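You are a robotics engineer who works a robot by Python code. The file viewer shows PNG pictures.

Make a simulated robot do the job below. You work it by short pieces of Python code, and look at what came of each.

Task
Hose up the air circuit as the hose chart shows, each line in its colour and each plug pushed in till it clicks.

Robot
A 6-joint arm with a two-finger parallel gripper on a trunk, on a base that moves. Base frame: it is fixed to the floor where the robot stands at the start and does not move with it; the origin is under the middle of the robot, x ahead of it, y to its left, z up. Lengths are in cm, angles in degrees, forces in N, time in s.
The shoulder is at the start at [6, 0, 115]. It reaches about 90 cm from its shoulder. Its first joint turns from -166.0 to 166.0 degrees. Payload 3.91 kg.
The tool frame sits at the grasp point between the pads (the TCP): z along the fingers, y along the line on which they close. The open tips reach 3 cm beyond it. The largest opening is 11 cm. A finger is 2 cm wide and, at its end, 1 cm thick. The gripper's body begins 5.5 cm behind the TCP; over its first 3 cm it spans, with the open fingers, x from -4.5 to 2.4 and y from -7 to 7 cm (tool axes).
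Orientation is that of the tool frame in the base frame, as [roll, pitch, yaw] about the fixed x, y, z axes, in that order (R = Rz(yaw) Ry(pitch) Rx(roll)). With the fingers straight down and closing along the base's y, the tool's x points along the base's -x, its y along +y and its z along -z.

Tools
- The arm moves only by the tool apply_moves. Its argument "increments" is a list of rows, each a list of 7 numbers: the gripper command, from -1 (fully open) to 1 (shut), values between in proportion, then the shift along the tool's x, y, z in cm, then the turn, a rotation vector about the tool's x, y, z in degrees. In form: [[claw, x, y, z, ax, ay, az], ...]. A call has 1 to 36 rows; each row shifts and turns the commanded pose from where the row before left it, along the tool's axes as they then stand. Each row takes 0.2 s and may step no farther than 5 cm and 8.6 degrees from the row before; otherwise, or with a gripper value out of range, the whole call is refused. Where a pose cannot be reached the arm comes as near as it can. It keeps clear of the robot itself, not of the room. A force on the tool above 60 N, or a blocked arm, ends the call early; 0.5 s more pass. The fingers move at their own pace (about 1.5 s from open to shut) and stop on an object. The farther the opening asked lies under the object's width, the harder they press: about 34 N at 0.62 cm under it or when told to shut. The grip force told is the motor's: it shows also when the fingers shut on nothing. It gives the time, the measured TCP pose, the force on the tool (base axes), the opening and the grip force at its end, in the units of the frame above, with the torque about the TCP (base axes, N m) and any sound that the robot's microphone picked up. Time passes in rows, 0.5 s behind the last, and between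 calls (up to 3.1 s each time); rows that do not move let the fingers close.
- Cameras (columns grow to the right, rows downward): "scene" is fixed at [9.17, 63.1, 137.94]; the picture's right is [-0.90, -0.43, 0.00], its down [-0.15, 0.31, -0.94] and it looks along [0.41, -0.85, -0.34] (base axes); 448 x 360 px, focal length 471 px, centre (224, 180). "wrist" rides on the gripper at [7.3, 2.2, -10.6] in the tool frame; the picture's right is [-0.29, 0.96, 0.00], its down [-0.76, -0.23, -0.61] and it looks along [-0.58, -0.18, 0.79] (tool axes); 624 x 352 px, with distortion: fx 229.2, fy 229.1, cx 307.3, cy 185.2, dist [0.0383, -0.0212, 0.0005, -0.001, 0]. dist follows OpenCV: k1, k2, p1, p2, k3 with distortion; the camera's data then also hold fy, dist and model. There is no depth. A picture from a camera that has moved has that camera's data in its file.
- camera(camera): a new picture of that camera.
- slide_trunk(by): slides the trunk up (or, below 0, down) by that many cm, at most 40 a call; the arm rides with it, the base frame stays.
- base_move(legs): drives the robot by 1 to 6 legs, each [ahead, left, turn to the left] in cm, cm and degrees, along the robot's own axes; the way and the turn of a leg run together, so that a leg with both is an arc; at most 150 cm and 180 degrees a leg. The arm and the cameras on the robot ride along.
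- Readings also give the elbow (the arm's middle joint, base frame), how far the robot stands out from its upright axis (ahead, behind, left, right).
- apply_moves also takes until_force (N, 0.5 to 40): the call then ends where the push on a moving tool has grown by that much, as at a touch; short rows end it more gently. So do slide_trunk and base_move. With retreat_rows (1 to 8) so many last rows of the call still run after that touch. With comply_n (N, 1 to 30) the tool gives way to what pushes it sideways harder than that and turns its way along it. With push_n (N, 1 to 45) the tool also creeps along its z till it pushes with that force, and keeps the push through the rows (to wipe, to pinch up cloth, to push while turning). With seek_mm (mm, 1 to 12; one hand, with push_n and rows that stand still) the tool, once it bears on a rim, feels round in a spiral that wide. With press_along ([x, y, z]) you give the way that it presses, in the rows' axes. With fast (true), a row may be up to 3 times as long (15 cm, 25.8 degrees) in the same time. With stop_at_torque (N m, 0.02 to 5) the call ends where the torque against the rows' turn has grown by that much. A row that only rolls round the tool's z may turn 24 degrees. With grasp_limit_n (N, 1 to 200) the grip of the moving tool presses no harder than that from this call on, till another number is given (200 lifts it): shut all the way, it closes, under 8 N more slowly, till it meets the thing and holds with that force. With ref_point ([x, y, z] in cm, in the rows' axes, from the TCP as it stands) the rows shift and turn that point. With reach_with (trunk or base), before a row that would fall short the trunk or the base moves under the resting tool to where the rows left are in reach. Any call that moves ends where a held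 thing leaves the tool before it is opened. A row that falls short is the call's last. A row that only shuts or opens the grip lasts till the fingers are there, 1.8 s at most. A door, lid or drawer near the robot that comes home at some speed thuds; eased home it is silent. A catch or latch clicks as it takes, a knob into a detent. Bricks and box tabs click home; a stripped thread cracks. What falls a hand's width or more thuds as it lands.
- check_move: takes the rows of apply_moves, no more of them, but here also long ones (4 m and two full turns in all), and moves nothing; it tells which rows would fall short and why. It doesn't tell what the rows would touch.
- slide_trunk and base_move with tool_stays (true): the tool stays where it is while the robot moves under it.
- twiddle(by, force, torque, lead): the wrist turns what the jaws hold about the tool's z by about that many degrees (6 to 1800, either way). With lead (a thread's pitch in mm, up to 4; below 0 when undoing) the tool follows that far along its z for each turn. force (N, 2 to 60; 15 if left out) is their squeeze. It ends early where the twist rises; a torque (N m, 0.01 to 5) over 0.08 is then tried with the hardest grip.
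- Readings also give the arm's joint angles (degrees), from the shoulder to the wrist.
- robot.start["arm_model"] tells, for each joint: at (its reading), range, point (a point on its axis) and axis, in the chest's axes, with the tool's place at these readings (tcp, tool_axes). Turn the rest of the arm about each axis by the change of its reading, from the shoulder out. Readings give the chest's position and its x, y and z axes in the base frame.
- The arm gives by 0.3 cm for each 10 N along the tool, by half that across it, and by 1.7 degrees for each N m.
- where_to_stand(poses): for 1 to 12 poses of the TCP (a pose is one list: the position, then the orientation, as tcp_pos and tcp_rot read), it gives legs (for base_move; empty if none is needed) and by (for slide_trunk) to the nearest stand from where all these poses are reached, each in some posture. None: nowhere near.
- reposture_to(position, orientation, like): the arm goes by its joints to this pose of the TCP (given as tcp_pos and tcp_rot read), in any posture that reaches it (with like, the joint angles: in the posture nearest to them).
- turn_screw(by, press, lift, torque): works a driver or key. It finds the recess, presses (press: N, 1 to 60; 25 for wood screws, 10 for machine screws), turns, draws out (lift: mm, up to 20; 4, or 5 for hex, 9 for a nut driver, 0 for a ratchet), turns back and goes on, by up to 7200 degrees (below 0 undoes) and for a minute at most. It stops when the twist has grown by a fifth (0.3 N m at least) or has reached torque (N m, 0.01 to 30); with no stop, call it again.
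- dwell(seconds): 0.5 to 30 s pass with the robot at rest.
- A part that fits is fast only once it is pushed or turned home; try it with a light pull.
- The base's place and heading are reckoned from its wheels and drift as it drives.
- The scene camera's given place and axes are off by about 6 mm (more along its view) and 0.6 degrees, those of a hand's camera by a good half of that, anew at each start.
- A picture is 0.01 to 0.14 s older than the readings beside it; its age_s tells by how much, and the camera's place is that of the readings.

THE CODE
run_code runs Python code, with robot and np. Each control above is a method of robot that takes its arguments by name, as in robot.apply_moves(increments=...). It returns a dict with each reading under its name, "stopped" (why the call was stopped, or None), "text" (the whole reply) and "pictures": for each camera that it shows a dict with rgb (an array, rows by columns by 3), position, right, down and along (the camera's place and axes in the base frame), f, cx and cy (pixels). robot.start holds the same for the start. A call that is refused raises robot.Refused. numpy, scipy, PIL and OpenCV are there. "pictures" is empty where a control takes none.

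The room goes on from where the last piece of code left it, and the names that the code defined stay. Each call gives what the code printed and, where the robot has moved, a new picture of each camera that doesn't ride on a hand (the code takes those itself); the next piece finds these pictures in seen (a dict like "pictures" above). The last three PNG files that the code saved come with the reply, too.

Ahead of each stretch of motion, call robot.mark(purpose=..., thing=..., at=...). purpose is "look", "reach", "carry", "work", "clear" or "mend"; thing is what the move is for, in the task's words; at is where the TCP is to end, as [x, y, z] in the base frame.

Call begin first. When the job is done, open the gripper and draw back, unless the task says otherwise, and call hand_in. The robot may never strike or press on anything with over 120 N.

Request:
begin()

```text
The code runs in /workdir/runs/start0.
clock: 0.0
tcp_pos: [27.25, 20.86, 134.97]
tcp_rot: [-180.0, 0.0, -180.0]
wrist_force: [-0.9, -0.1, -0.8]
torque: [0.01, -0.01, -0.02]
gripper_width: 10.99
gripper_force: 0.1
joint angles: [-44.5, -1.1, 0.0, 78.9, 0.0, 102.1, 44.4]
elbow: [3.6, -2.67, 151.51]
trunk travel left (down, up): [-59.0, 0.0]
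robot x, y, heading: [0.27, 0.2, -0.1]
stands out: [32.7, 29.6, 29.6, 29.6]
chest position: [-0.02, 0.06, 115.01]
chest axes: [[1.0, 0.0, 0.0], [0.0, 1.0, -0.0007], [0.0, 0.0007, 1.0]]
at 0 s; pictures: scene
```

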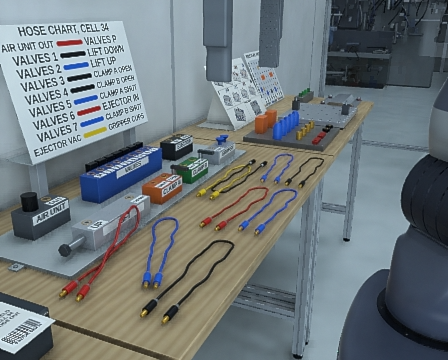

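```python
import numpy as np, cv2
from PIL import Image
print(robot.start.keys())
print(robot.start.get('text'))
print(robot.start['arm_model'])
s=robot.camera(camera='scene'); w=robot.camera(camera='wrist')
print(s['text']); print(w['text'])
for n,r in (('scene',s),('wrist',w)):
    p=r['pictures'][n]
    print({k:v for k,v in p.items() if k!='rgb'})
    im=Image.fromarray(p['rgb']); im.resize((im.width*3,im.height*3),Image.LANCZOS).save(n+'0.png')
```

```text
dict_keys(['stopped', 'text', 'clock', 'tcp_pos', 'tcp_rot', 'wrist_force', 'torque', 'gripper_width', 'gripper_force', 'joint angles', 'elbow', 'trunk travel left (down, up)', 'robot x, y, heading', 'stands out', 'chest position', 'chest axes', 'pictures', 'arm_model'])
clock: 0.0
tcp_pos: [27.25, 20.86, 134.97]
tcp_rot: [-180.0, 0.0, -180.0]
wrist_force: [-0.9, -0.1, -0.8]
torque: [0.01, -0.01, -0.02]
gripper_width: 10.99
gripper_force: 0.1
joint angles: [-44.5, -1.1, 0.0, 78.9, 0.0, 102.1, 44.4]
elbow: [3.6, -2.67, 151.51]
trunk travel left (down, up): [-59.0, 0.0]
robot x, y, heading: [0.27, 0.2, -0.1]
stands out: [32.7, 29.6, 29.6, 29.6]
chest position: [-0.02, 0.06, 115.01]
chest axes: [[1.0, 0.0, 0.0], [0.0, 1.0, -0.0007], [0.0, 0.0007, 1.0]]
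{'at': [-44.48, -1.06, 0.0, 78.9, -0.01, 102.15, 44.44], 'range': [[-164.0, 164.0], [-84.0, 118.0], [0.0, 0.0], [2.0, 152.0], [-164.0, 164.0], [-115.0, 115.0], [-172.0, 172.0]], 'point': [[6.0, -0.07, -16.55], [6.0, -0.08, 0.02], [5.86, -0.23, 10.93], [3.38, -2.68, 36.35], [11.33, 5.13, 35.69], [27.26, 20.77, 40.52], [27.27, 20.78, 33.52]], 'axis': [[0.0, 0.0007, -1.0], [-0.7007, 0.7135, 0.0005], [0.0, 0.0, 0.0], [-0.7007, 0.7135, 0.0005], [0.6975, 0.6848, 0.2112], [-0.7006, 0.7135, 0.0003], [0.0004, 0.0008, -1.0]], 'slides': [False, False, False, False, False, False, False], 'tcp': [27.27, 20.79, 20.02], 'tool_axes': [[-1.0, -0.0006, -0.0004], [-0.0006, 1.0, 0.0008], [0.0004, 0.0008, -1.0]]}
taken
taken
{'position': array([  9.17,  63.1 , 137.94]), 'right': array([-0.9016, -0.4326,  0.    ]), 'down': array([-0.149 ,  0.3106, -0.9388]), 'along': array([ 0.4061, -0.8464, -0.3445]), 'f': 471.0, 'cx': 224.0, 'cy': 180.0, 'age_s': 0.118}
{'position': array([ 19.94,  23.06, 145.68]), 'right': array([ 2.890e-01,  9.573e-01, -9.000e-04]), 'down': array([ 0.759 , -0.2286,  0.6097]), 'along': array([ 0.5834, -0.1769, -0.7927]), 'f': 229.2, 'cx': 307.3, 'cy': 185.2, 'fy': 229.1, 'dist': array([ 0.0383, -0.0212,  0.0005, -0.001 ,  0.    ]), 'model': 'radial', 'age_s': 0.111}
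at 0 s; pictures: scene0.png, wrist0.png
```

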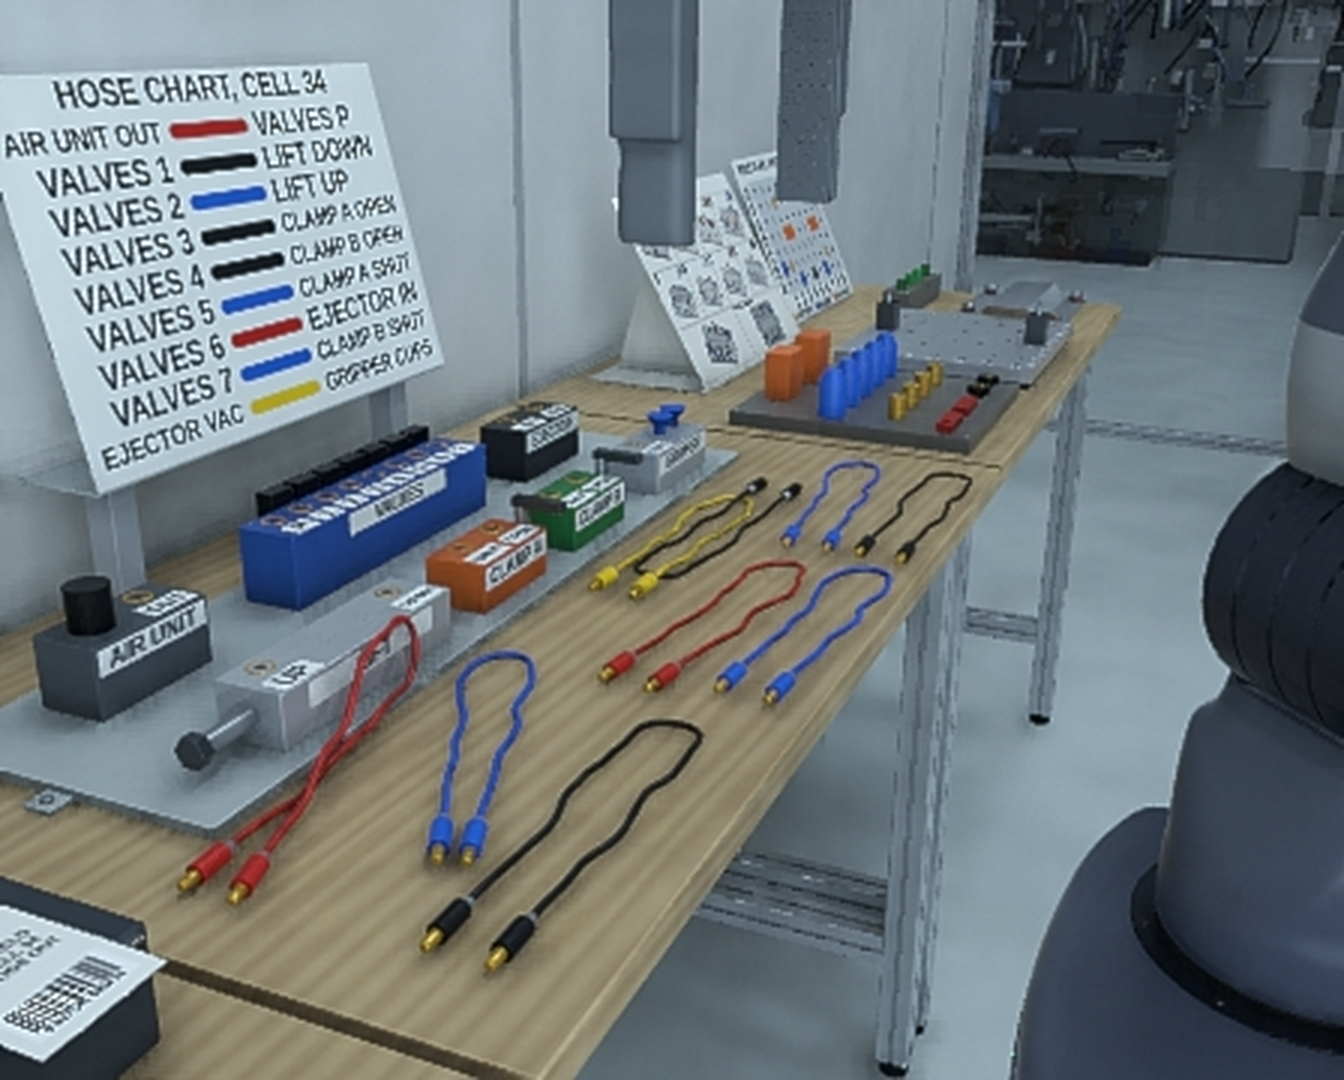

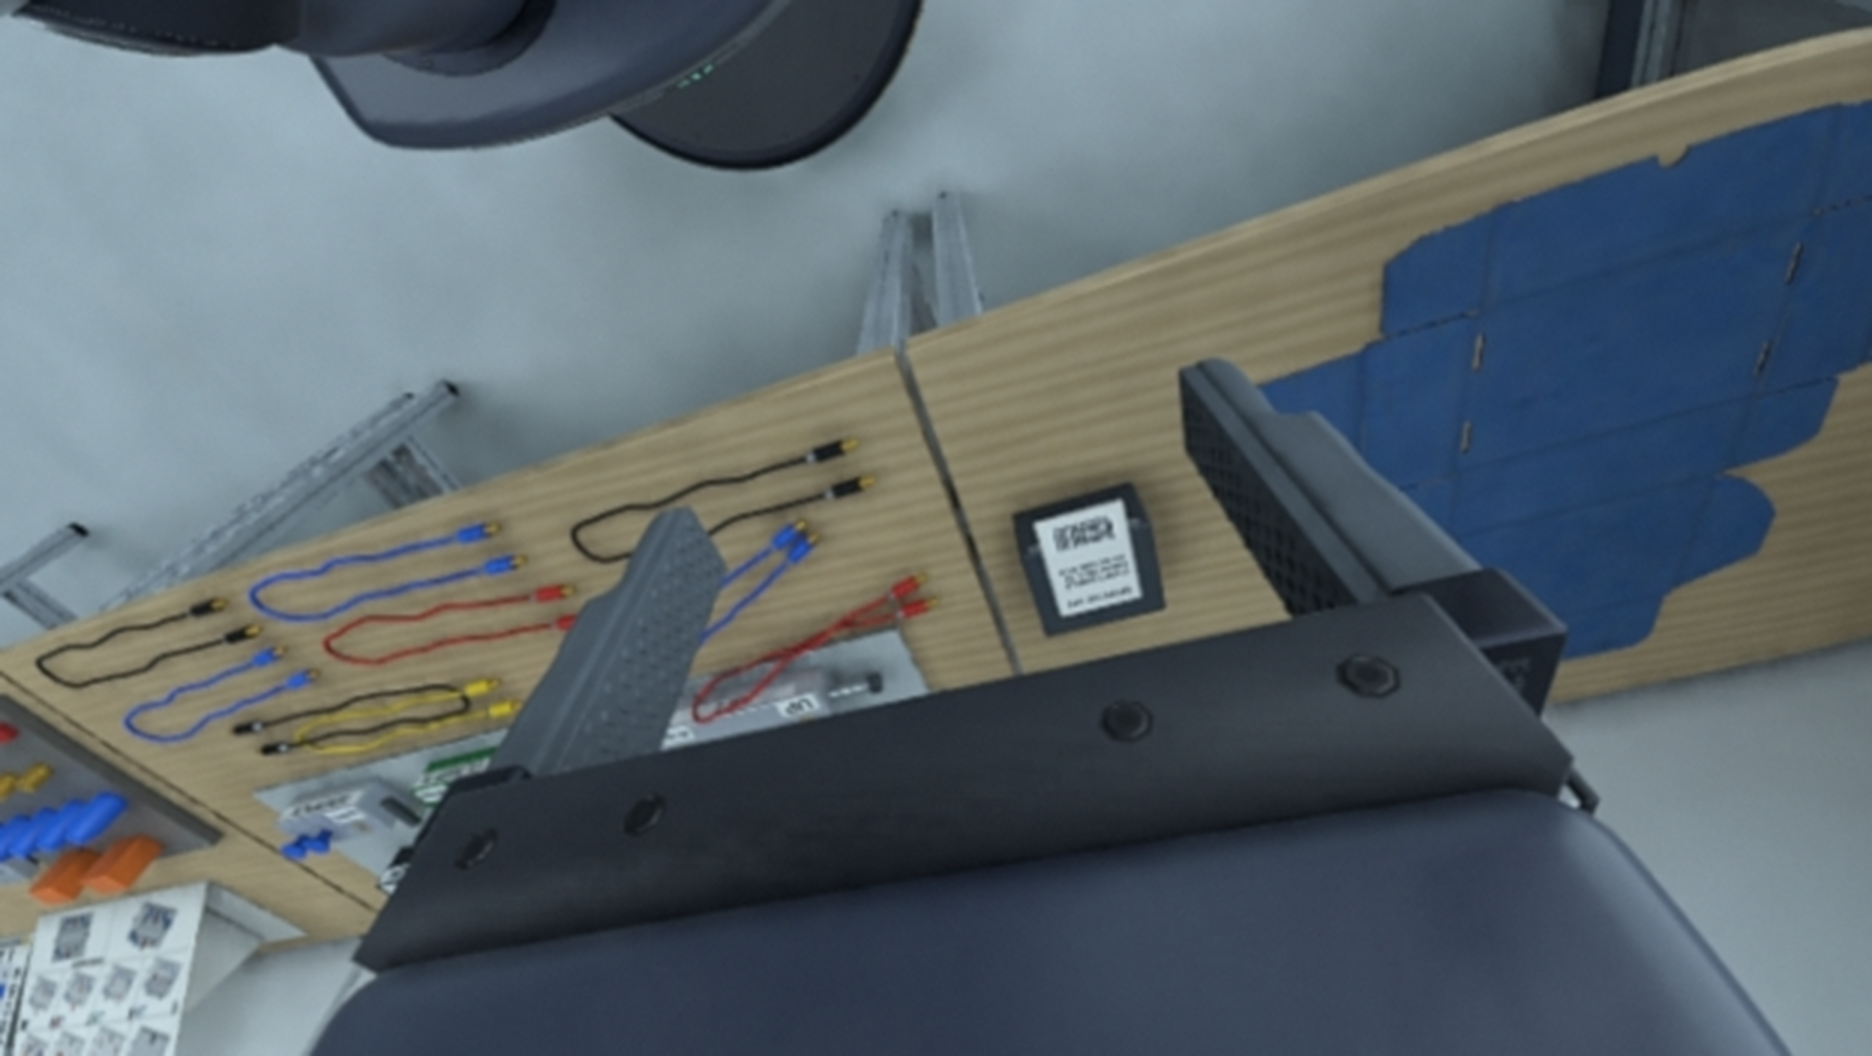

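```python
import numpy as np, cv2, pickle
from PIL import Image, ImageDraw
from scipy.spatial.transform import Rotation as Rot
np.set_printoptions(precision=2,suppress=True,linewidth=160)
def K_of(p): return np.array([[p['f'],0,p['cx']],[0,p.get('fy',p['f']),p['cy']],[0,0,1.]])
def D_of(p): return np.array(p.get('dist',np.zeros(5)),float)
def Rc(p): return np.stack([p['right'],p['down'],p['along']],1)
def ray(p,uv):
    n=cv2.undistortPoints(np.array([[uv]],float),K_of(p),D_of(p))[0,0]
    d=Rc(p)@np.array([n[0],n[1],1.]); return np.array(p['position'],float),d/np.linalg.norm(d)
def onz(p,uv,z):
    o,d=ray(p,uv); return o+d*(z-o[2])/d[2]
def proj(p,X):
    X=np.atleast_2d(np.array(X,float)); c=(X-p['position'])@Rc(p)
    uv,_=cv2.projectPoints(c,np.zeros(3),np.zeros(3),K_of(p),D_of(p)); return uv[:,0].squeeze()
def tri(obs):
    A=np.zeros((3,3));b=np.zeros(3)
    for p,uv in obs:
        o,d=ray(p,uv);M=np.eye(3)-np.outer(d,d);A+=M;b+=M@o
    X=np.linalg.solve(A,b)
    return X,[np.round(proj(p,X)-uv,1) for p,uv in obs]
def crop(p,box,name,s=6,grid=10):
    rgb=p['rgb'] if isinstance(p,dict) else p
    x0,y0,x1,y1=box
    im=Image.fromarray(rgb[y0:y1,x0:x1].astype(np.uint8)).resize(((x1-x0)*s,(y1-y0)*s),Image.BICUBIC)
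    d=ImageDraw.Draw(im)
    if grid:
        for x in range(-(-x0//grid)*grid,x1,grid):
            X=(x-x0+.5)*s; d.line([X,0,X,8],fill=(255,255,0)); d.text((X+2,8),str(x),fill=(255,255,0))
        for y in range(-(-y0//grid)*grid,y1,grid):
            Y=(y-y0+.5)*s; d.line([0,Y,8,Y],fill=(255,255,0)); d.text((10,Y-5),str(y),fill=(255,255,0))
    im.save(name); return im
S0=s['pictures']['scene']; W0=w['pictures']['wrist']
a=[robot.camera(camera='scene')['pictures']['scene']['rgb'].astype(float) for i in range(3)]
print(np.abs(a[0]-a[1]).mean(),np.abs(a[0]-S0['rgb']).mean())
crop(S0,(0,120,250,290),'a.png',6)
crop(S0,(130,120,340,260),'b.png',7)
crop(W0,(0,130,330,310),'c.png',5)
```

```text
0.7990575396825397 0.8012896825396826
at 0 s; pictures: a.png, b.png, c.png
```

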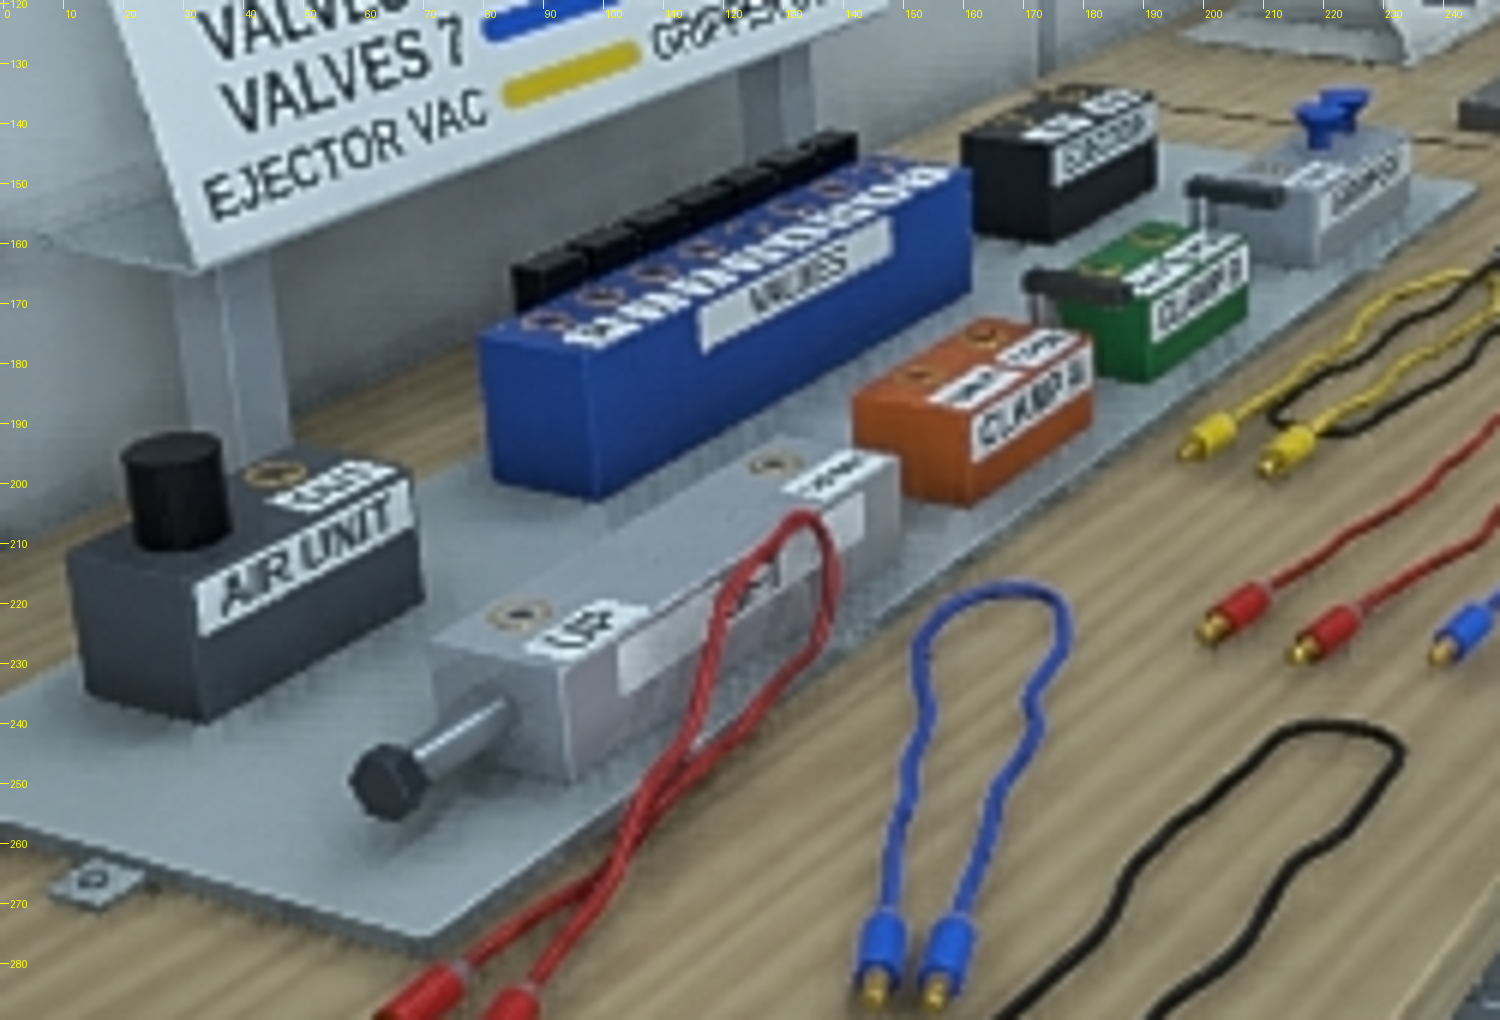

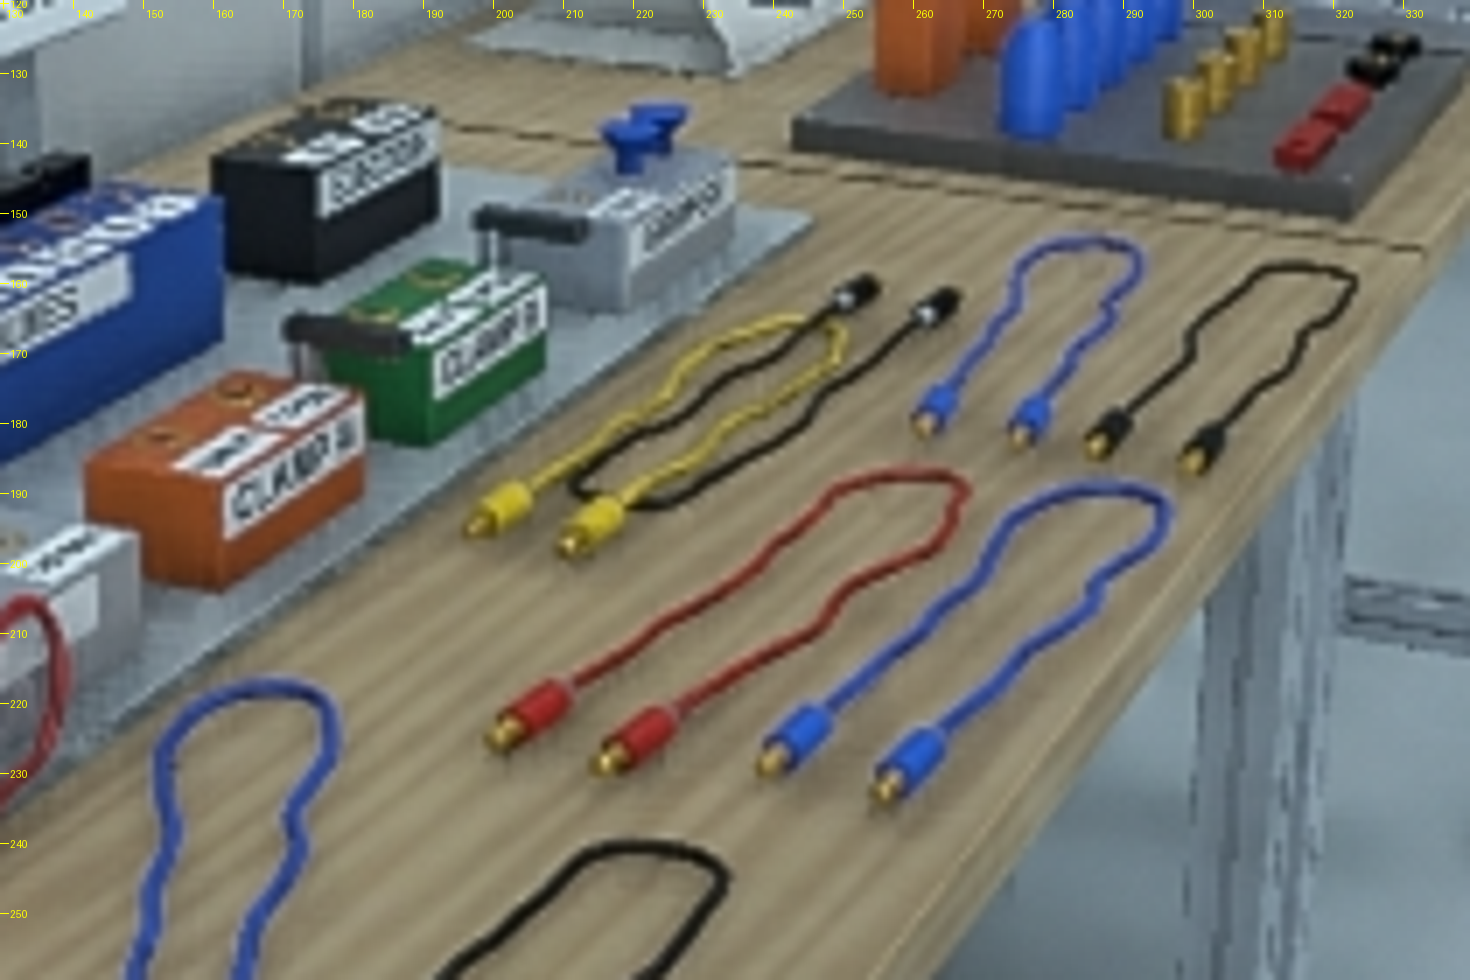

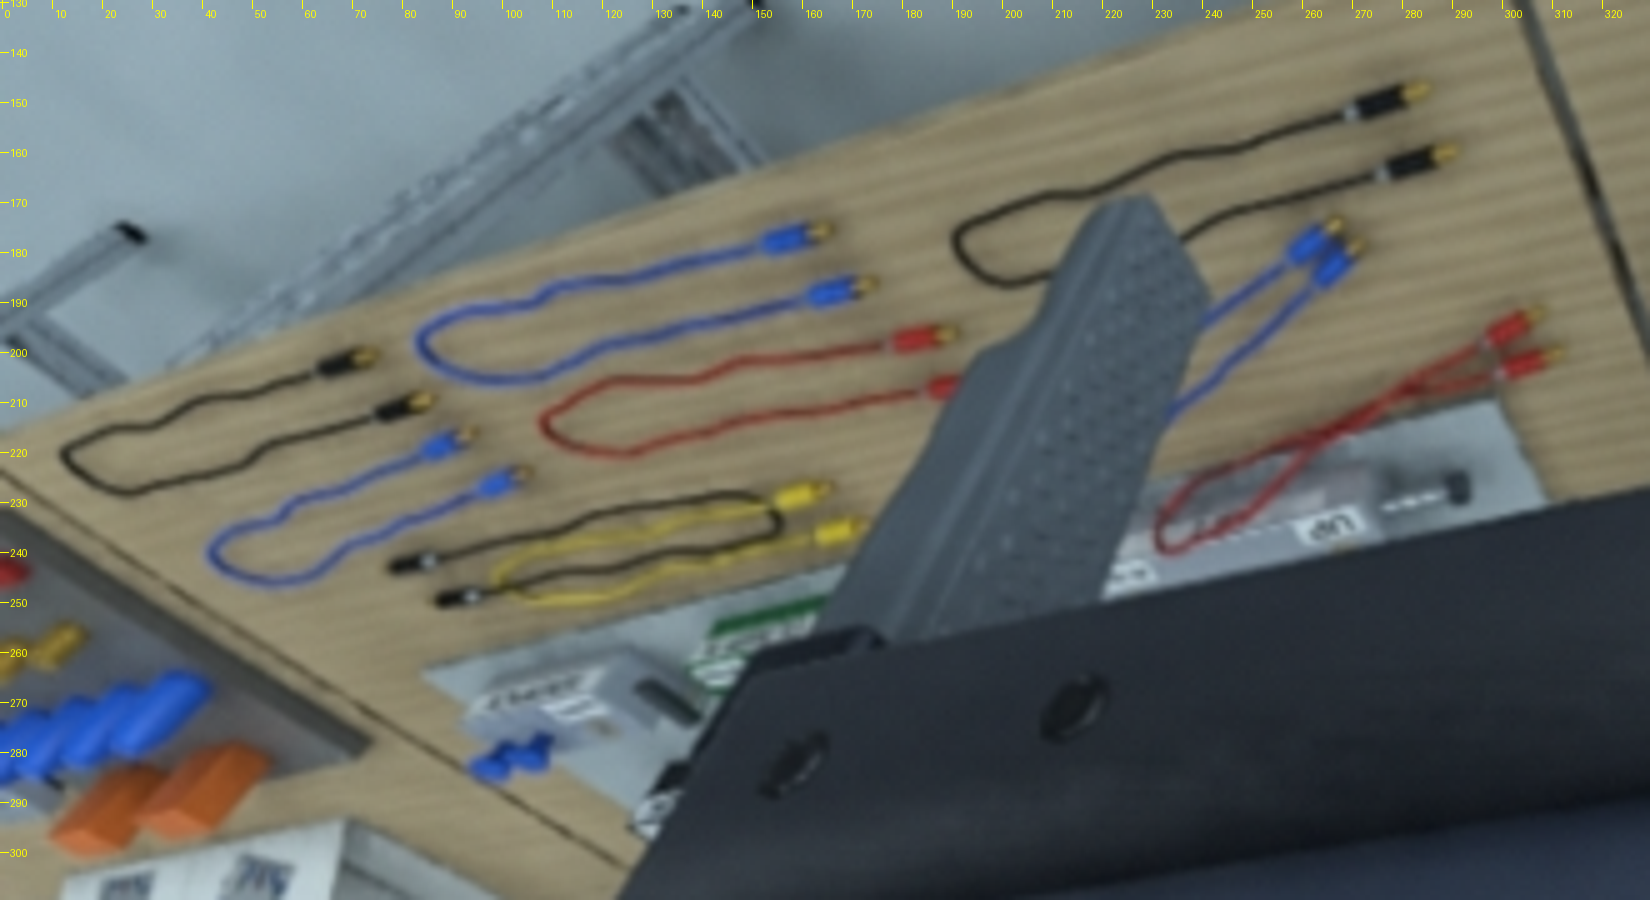

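```python
crop(S0,(30,230,260,350),'a.png',7)
pairs={'blackN1':((165.3,321),(283.5,147.7)),'blackN2':((142.7,313),(289,160)),
'blueM1':((256,232),(164,175.7)),'blueM2':((239.3,228.3),(172.7,186.3)),
'redM1':((216,228.3),(189.5,196.3)),'blackF1':((300.3,185.3),(73,200.7)),'blackF2':((286.3,183),(84.3,209.7)),
'blueF1':((275.5,181.7),(93.3,216.3)),'blueF2':((261.7,180),(104.5,224)),'yel1':((211,197.3),(163.7,227.3)),
'redN1':((79,297.5),(306.5,192.3)),'redN2':((62,294.5),(310.3,200.3)),'blueN1':((155.3,285),(266.5,174.5)),'blueN2':((145.3,284.3),(270.7,178.5)),
'platecorner':((245.5,150.3),(84,263.7)),'platecorner2':((70.5,275.3),(299.5,209.5))}
for k,(a,b) in pairs.items(): print(k,*tri([(S0,a),(W0,b)]))
```

```text
blackN1 [47.12  7.66 88.4 ] [array([-2. , -0.8]), array([-0.7, -1.1])]
blackN2 [51.29  7.93 88.8 ] [array([-1. , -0.4]), array([-0.4, -0.6])]
blueM1 [ 45.92 -30.28  88.22] [array([-1.2, -0.3]), array([-0.8, -0.8])]
blueM2 [ 50.16 -30.27  88.29] [array([-1. , -0.3]), array([-0.6, -0.6])]
redM1 [ 55.06 -27.52  88.5 ] [array([-1.1, -0.4]), array([-0.6, -0.7])]
blackF1 [ 45.97 -65.47  87.92] [array([-1.3, -0.2]), array([-1.2, -0.8])]
blackF2 [ 50.14 -64.91  88.18] [array([-1.2, -0.2]), array([-1. , -0.7])]
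blueF1 [ 53.46 -64.52  88.22] [array([-1.2, -0.3]), array([-1. , -0.8])]
blueF2 [ 57.53 -63.5   88.47] [array([-1.1, -0.3]), array([-0.8, -0.7])]
yel1 [ 65.48 -45.33  88.07] [array([-0.8, -0.3]), array([-0.4, -0.5])]
redN1 [64.07  9.31 89.03] [array([-0.9, -0.5]), array([-0.3, -0.5])]
redN2 [68.06  9.41 88.57] [array([-0.9, -0.5]), array([-0.3, -0.5])]
blueN1 [54.12 -0.25 88.84] [array([-0.9, -0.4]), array([-0.4, -0.5])]
blueN2 [55.89  0.4  88.87] [array([-0.7, -0.3]), array([-0.3, -0.4])]
platecorner [ 74.41 -90.62  88.48] [array([-0.7, -0.2]), array([-0.5, -0.5])]
platecorner2 [69.88  5.09 89.76] [array([-1. , -0.6]), array([-0.4, -0.6])]
at 0 s; pictures: a.png
```

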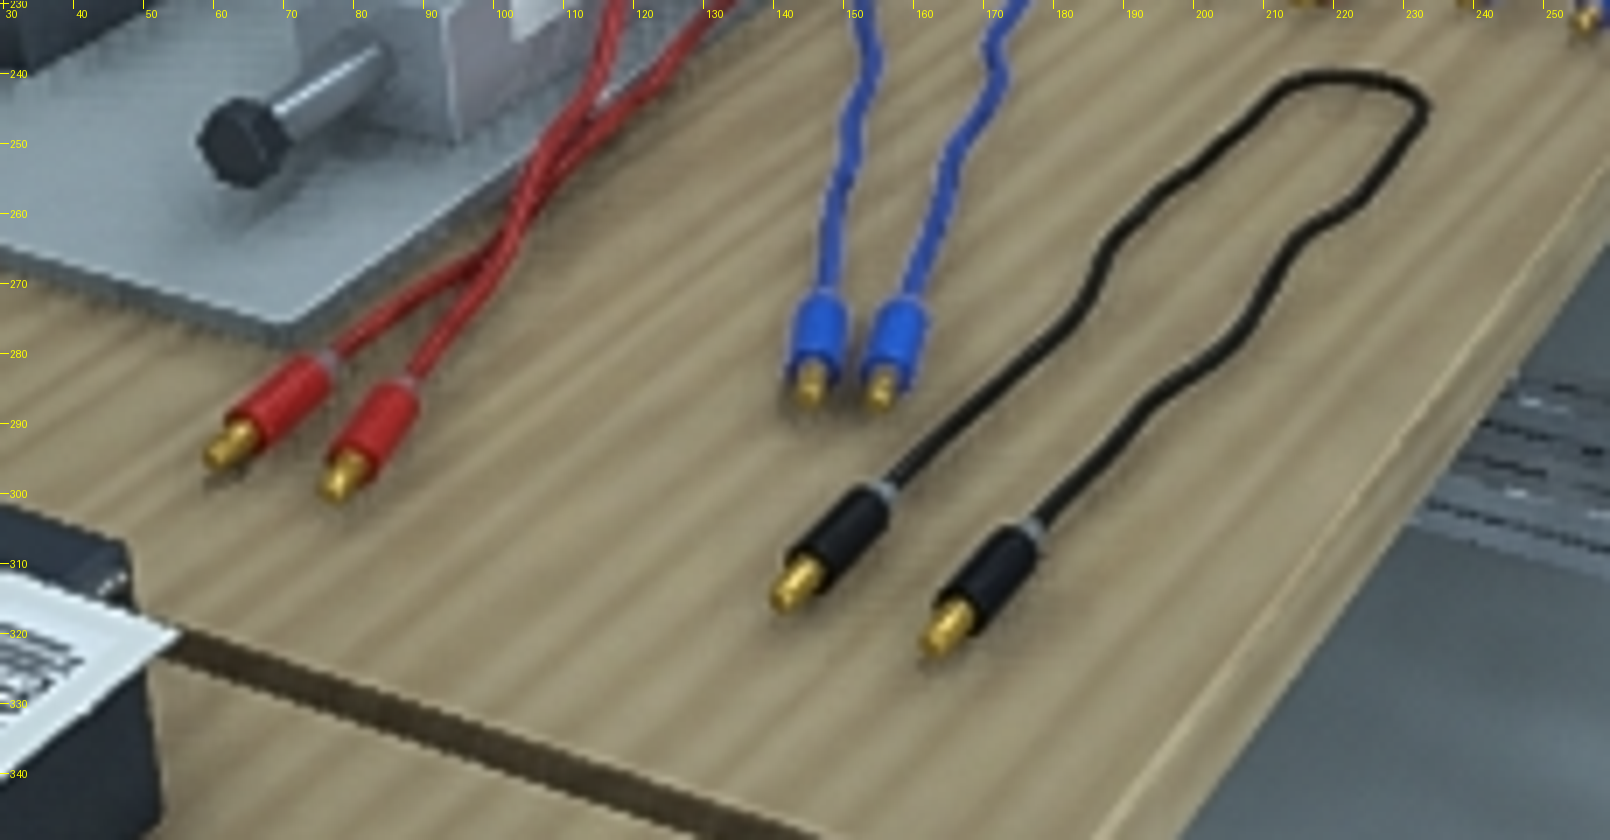

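```python
def ortho(p,z,xr,yr,name,ppc=12,grid=5):
    # picture: up = +x, left = +y
    xs=np.arange(xr[1],xr[0],-1/ppc); ys=np.arange(yr[1],yr[0],-1/ppc)
    X,Y=np.meshgrid(xs,ys,indexing='ij'); P=np.stack([X.ravel(),Y.ravel(),np.full(X.size,z)],1)
    c=(P-p['position'])@Rc(p); ok=c[:,2]>0.5
    n=c[:,:2]/np.maximum(c[:,2:],.5); r2=(n**2).sum(1); k=D_of(p); K=K_of(p); ok&=r2<3
    f=1+k[0]*r2+k[1]*r2**2
    u=n[:,0]*f+2*k[2]*n[:,0]*n[:,1]+k[3]*(r2+2*n[:,0]**2); v=n[:,1]*f+k[2]*(r2+2*n[:,1]**2)+2*k[3]*n[:,0]*n[:,1]
    u=u*K[0,0]+K[0,2]; v=v*K[1,1]+K[1,2]; u[~ok]=-10
    img=cv2.remap(p['rgb'],u.reshape(X.shape).astype(np.float32),v.reshape(X.shape).astype(np.float32),cv2.INTER_CUBIC)
    im=Image.fromarray(img); d=ImageDraw.Draw(im)
    for x in np.arange(np.ceil(xr[0]/grid)*grid,xr[1],grid):
        r=(xr[1]-x)*ppc; d.text((2,r-5),'%g'%x,fill=(255,255,0))
        for y in np.arange(np.ceil(yr[0]/grid)*grid,yr[1],grid):
            cc=(yr[1]-y)*ppc; d.line([cc-2,r,cc+2,r],fill=(255,0,255)); d.line([cc,r-2,cc,r+2],fill=(255,0,255))
    for y in np.arange(np.ceil(yr[0]/grid)*grid,yr[1],grid): d.text(((yr[1]-y)*ppc-8,2),'%g'%y,fill=(255,255,0))
    if name: im.save(name)
    return im
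ortho(S0,88.6,(35,115),(-105,25),'a.png')
ortho(W0,88.6,(35,115),(-105,25),'b.png')
for k,uv in {'airFL':(33,239.5),'airBL':(13.5,234.5),'airFR':(70,219),'liftFL':(94,249.5),'liftFR':(149,211),'valFL':(99,202.3),'valBL':(81.5,199.3),'valFR':(160.8,168),'AFL':(160.5,203.5),'AFR':(181,190),'BFL':(189.5,183),'BFR':(207,171),'ejFL':(175,160),'ejFR':(192,149.5),'grFL':(218.5,163.5),'grFR':(234,153),'pl':(70.5,275.3),'pl2':(245.5,150.3)}.items():
    print(k,onz(S0,uv,88.9))
def height(p,base,top,z):
    B=onz(p,base,z); o,d=ray(p,top); t=((B-o)[:2]@d[:2])/(d[:2]@d[:2]); return (o+t*d)[2]
print(height(S0,(33,239.5),(31.5,216),88.9),height(S0,(94,249.5),(92.8,230),88.9),height(S0,(99,202.3),(97.5,177.5),88.9),height(S0,(160.5,203.5),(160,188.5),88.9),height(S0,(175,160),(174.5,143.5),88.9))
```

```text
airFL [88.9 -3.8 88.9]
airBL [94.86 -3.69 88.9 ]
airFR [ 89.14 -15.79  88.9 ]
liftFL [73.43 -6.06 88.9 ]
liftFR [ 74.33 -28.28  88.9 ]
valFL [ 89.65 -27.29  88.9 ]
valBL [ 95.32 -26.89  88.9 ]
valFR [ 90.38 -58.71  88.9 ]
AFL [ 74.36 -33.71  88.9 ]
AFR [ 74.47 -44.59  88.9 ]
BFL [ 75.1  -50.62  88.9 ]
BFR [ 75.47 -62.55  88.9 ]
ejFL [ 90.66 -68.03  88.9 ]
ejFR [ 91.62 -81.6   88.9 ]
grFL [ 75.56 -71.02  88.9 ]
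grFR [ 75.89 -84.25  88.9 ]
pl [70.63  4.14 88.9 ]
pl2 [ 73.51 -89.15  88.9 ]
94.60916401162854 93.53276841221552 95.93402183373276 93.17573845569703 94.73983684415666
at 0 s; pictures: a.png, b.png
```

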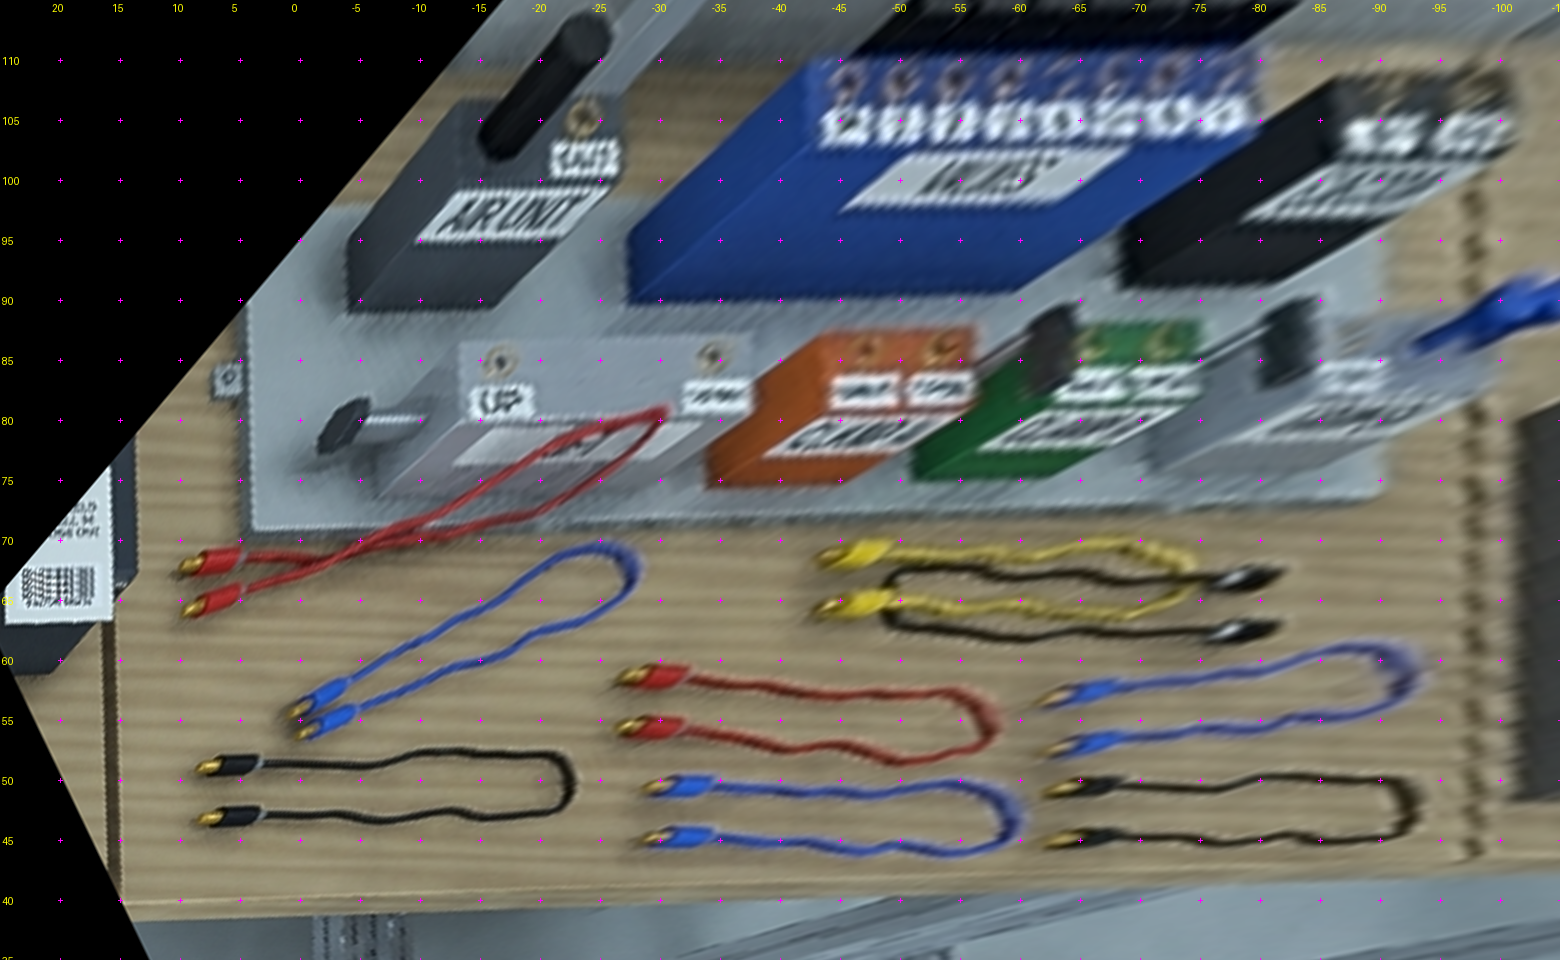

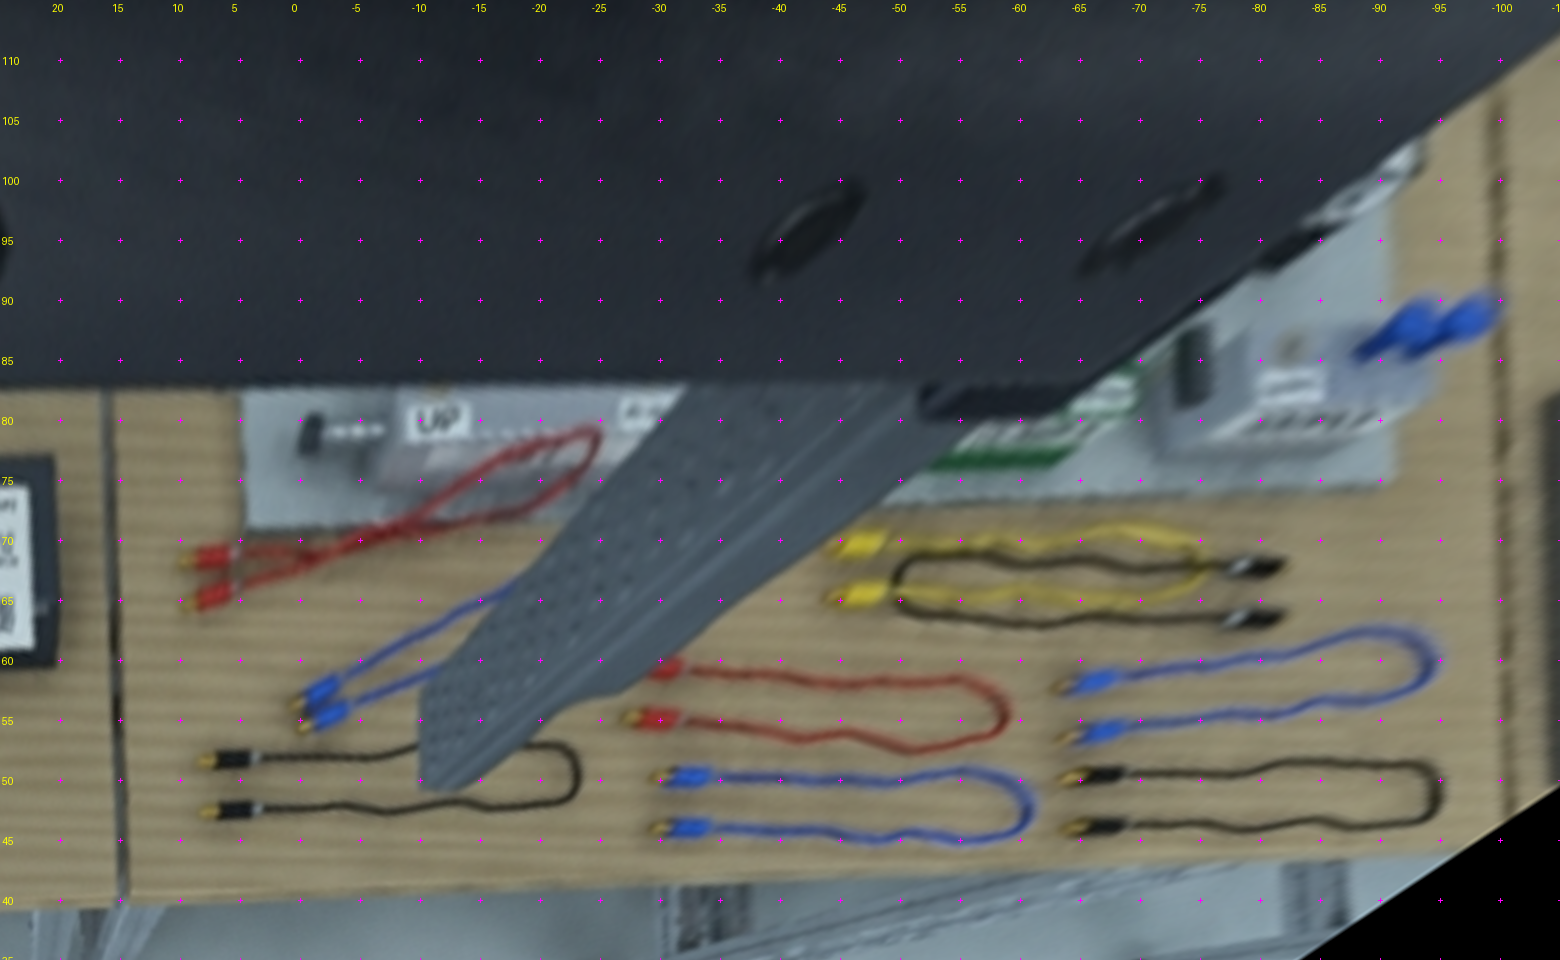

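```python
crop(S0,(210,60,448,360),'a.png',4,20)
crop(W0,(0,0,340,230),'b.png',4,20)
crop(S0,(0,10,160,200),'c.png',7,20)
for uv in [(338,355),(345,315),(360,285),(385,270),(385,295),(390,260),(400,235),(410,225),(401,195),(410,172),(429,150),(429,125),(435,100),(447,75)]:
    o,d=ray(S0,uv); t=-(o[:2]@d[:2])/(d[:2]@d[:2]); P=o+t*d; print(uv,P,np.hypot(*P[:2]).round(1))
print('legs',onz(S0,(298,357),0),onz(S0,(346,240),0),onz(S0,(307,345),0))
for uv in [(298,70),(314,64),(150,129),(135,132),(25,176)]: print(uv,onz(W0,uv,0))
for uv in [(203,40),(247,56),(285,40),(305,10)]: print('base',uv,onz(W0,uv,5),onz(W0,uv,15),onz(W0,uv,30))
```

```text
(338, 355) [18.71  2.97 88.05] 18.9
(345, 315) [18.32  2.78 95.33] 18.5
(360, 285) [ 16.78   2.09 100.49] 16.9
(385, 270) [ 13.78   1.02 103.16] 13.8
(385, 295) [13.34  0.89 99.08] 13.4
(390, 260) [ 13.31   0.89 104.8 ] 13.3
(400, 235) [ 12.5    0.67 108.76] 12.5
(410, 225) [ 11.44   0.42 110.38] 11.5
(401, 195) [ 13.07   0.82 114.6 ] 13.1
(410, 172) [ 12.38   0.64 117.87] 12.4
(429, 150) [ 10.55   0.23 120.97] 10.6
(429, 125) [ 10.99   0.32 124.17] 11.0
(435, 100) [ 10.75   0.27 127.3 ] 10.8
(447, 75) [  9.87   0.11 130.34] 9.9
legs [ 50.41 -94.69   0.  ] [  54.82 -210.02    0.  ] [  49.12 -103.61    0.  ]
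(298, 70) [45.58  9.63  0.  ]
(314, 64) [45.28 19.27  0.  ]
(150, 129) [ 51.66 -96.06   0.  ]
(135, 132) [  50.63 -107.06    0.  ]
(25, 176) [  55.94 -214.42    0.  ]
base (203, 40) [ 17.56 -32.42   5.  ] [ 17.73 -28.48  15.  ] [ 17.98 -22.56  30.  ]
base (247, 56) [ 30.5  -13.96   5.  ] [ 29.75 -11.33  15.  ] [28.62 -7.38 30.  ]
base (285, 40) [29.52  8.05  5.  ] [28.84  9.12 15.  ] [27.82 10.72 30.  ]
base (305, 10) [20.86 21.56  5.  ] [20.79 21.66 15.  ] [20.7  21.82 30.  ]
at 0 s; pictures: a.png, b.png, c.png
```

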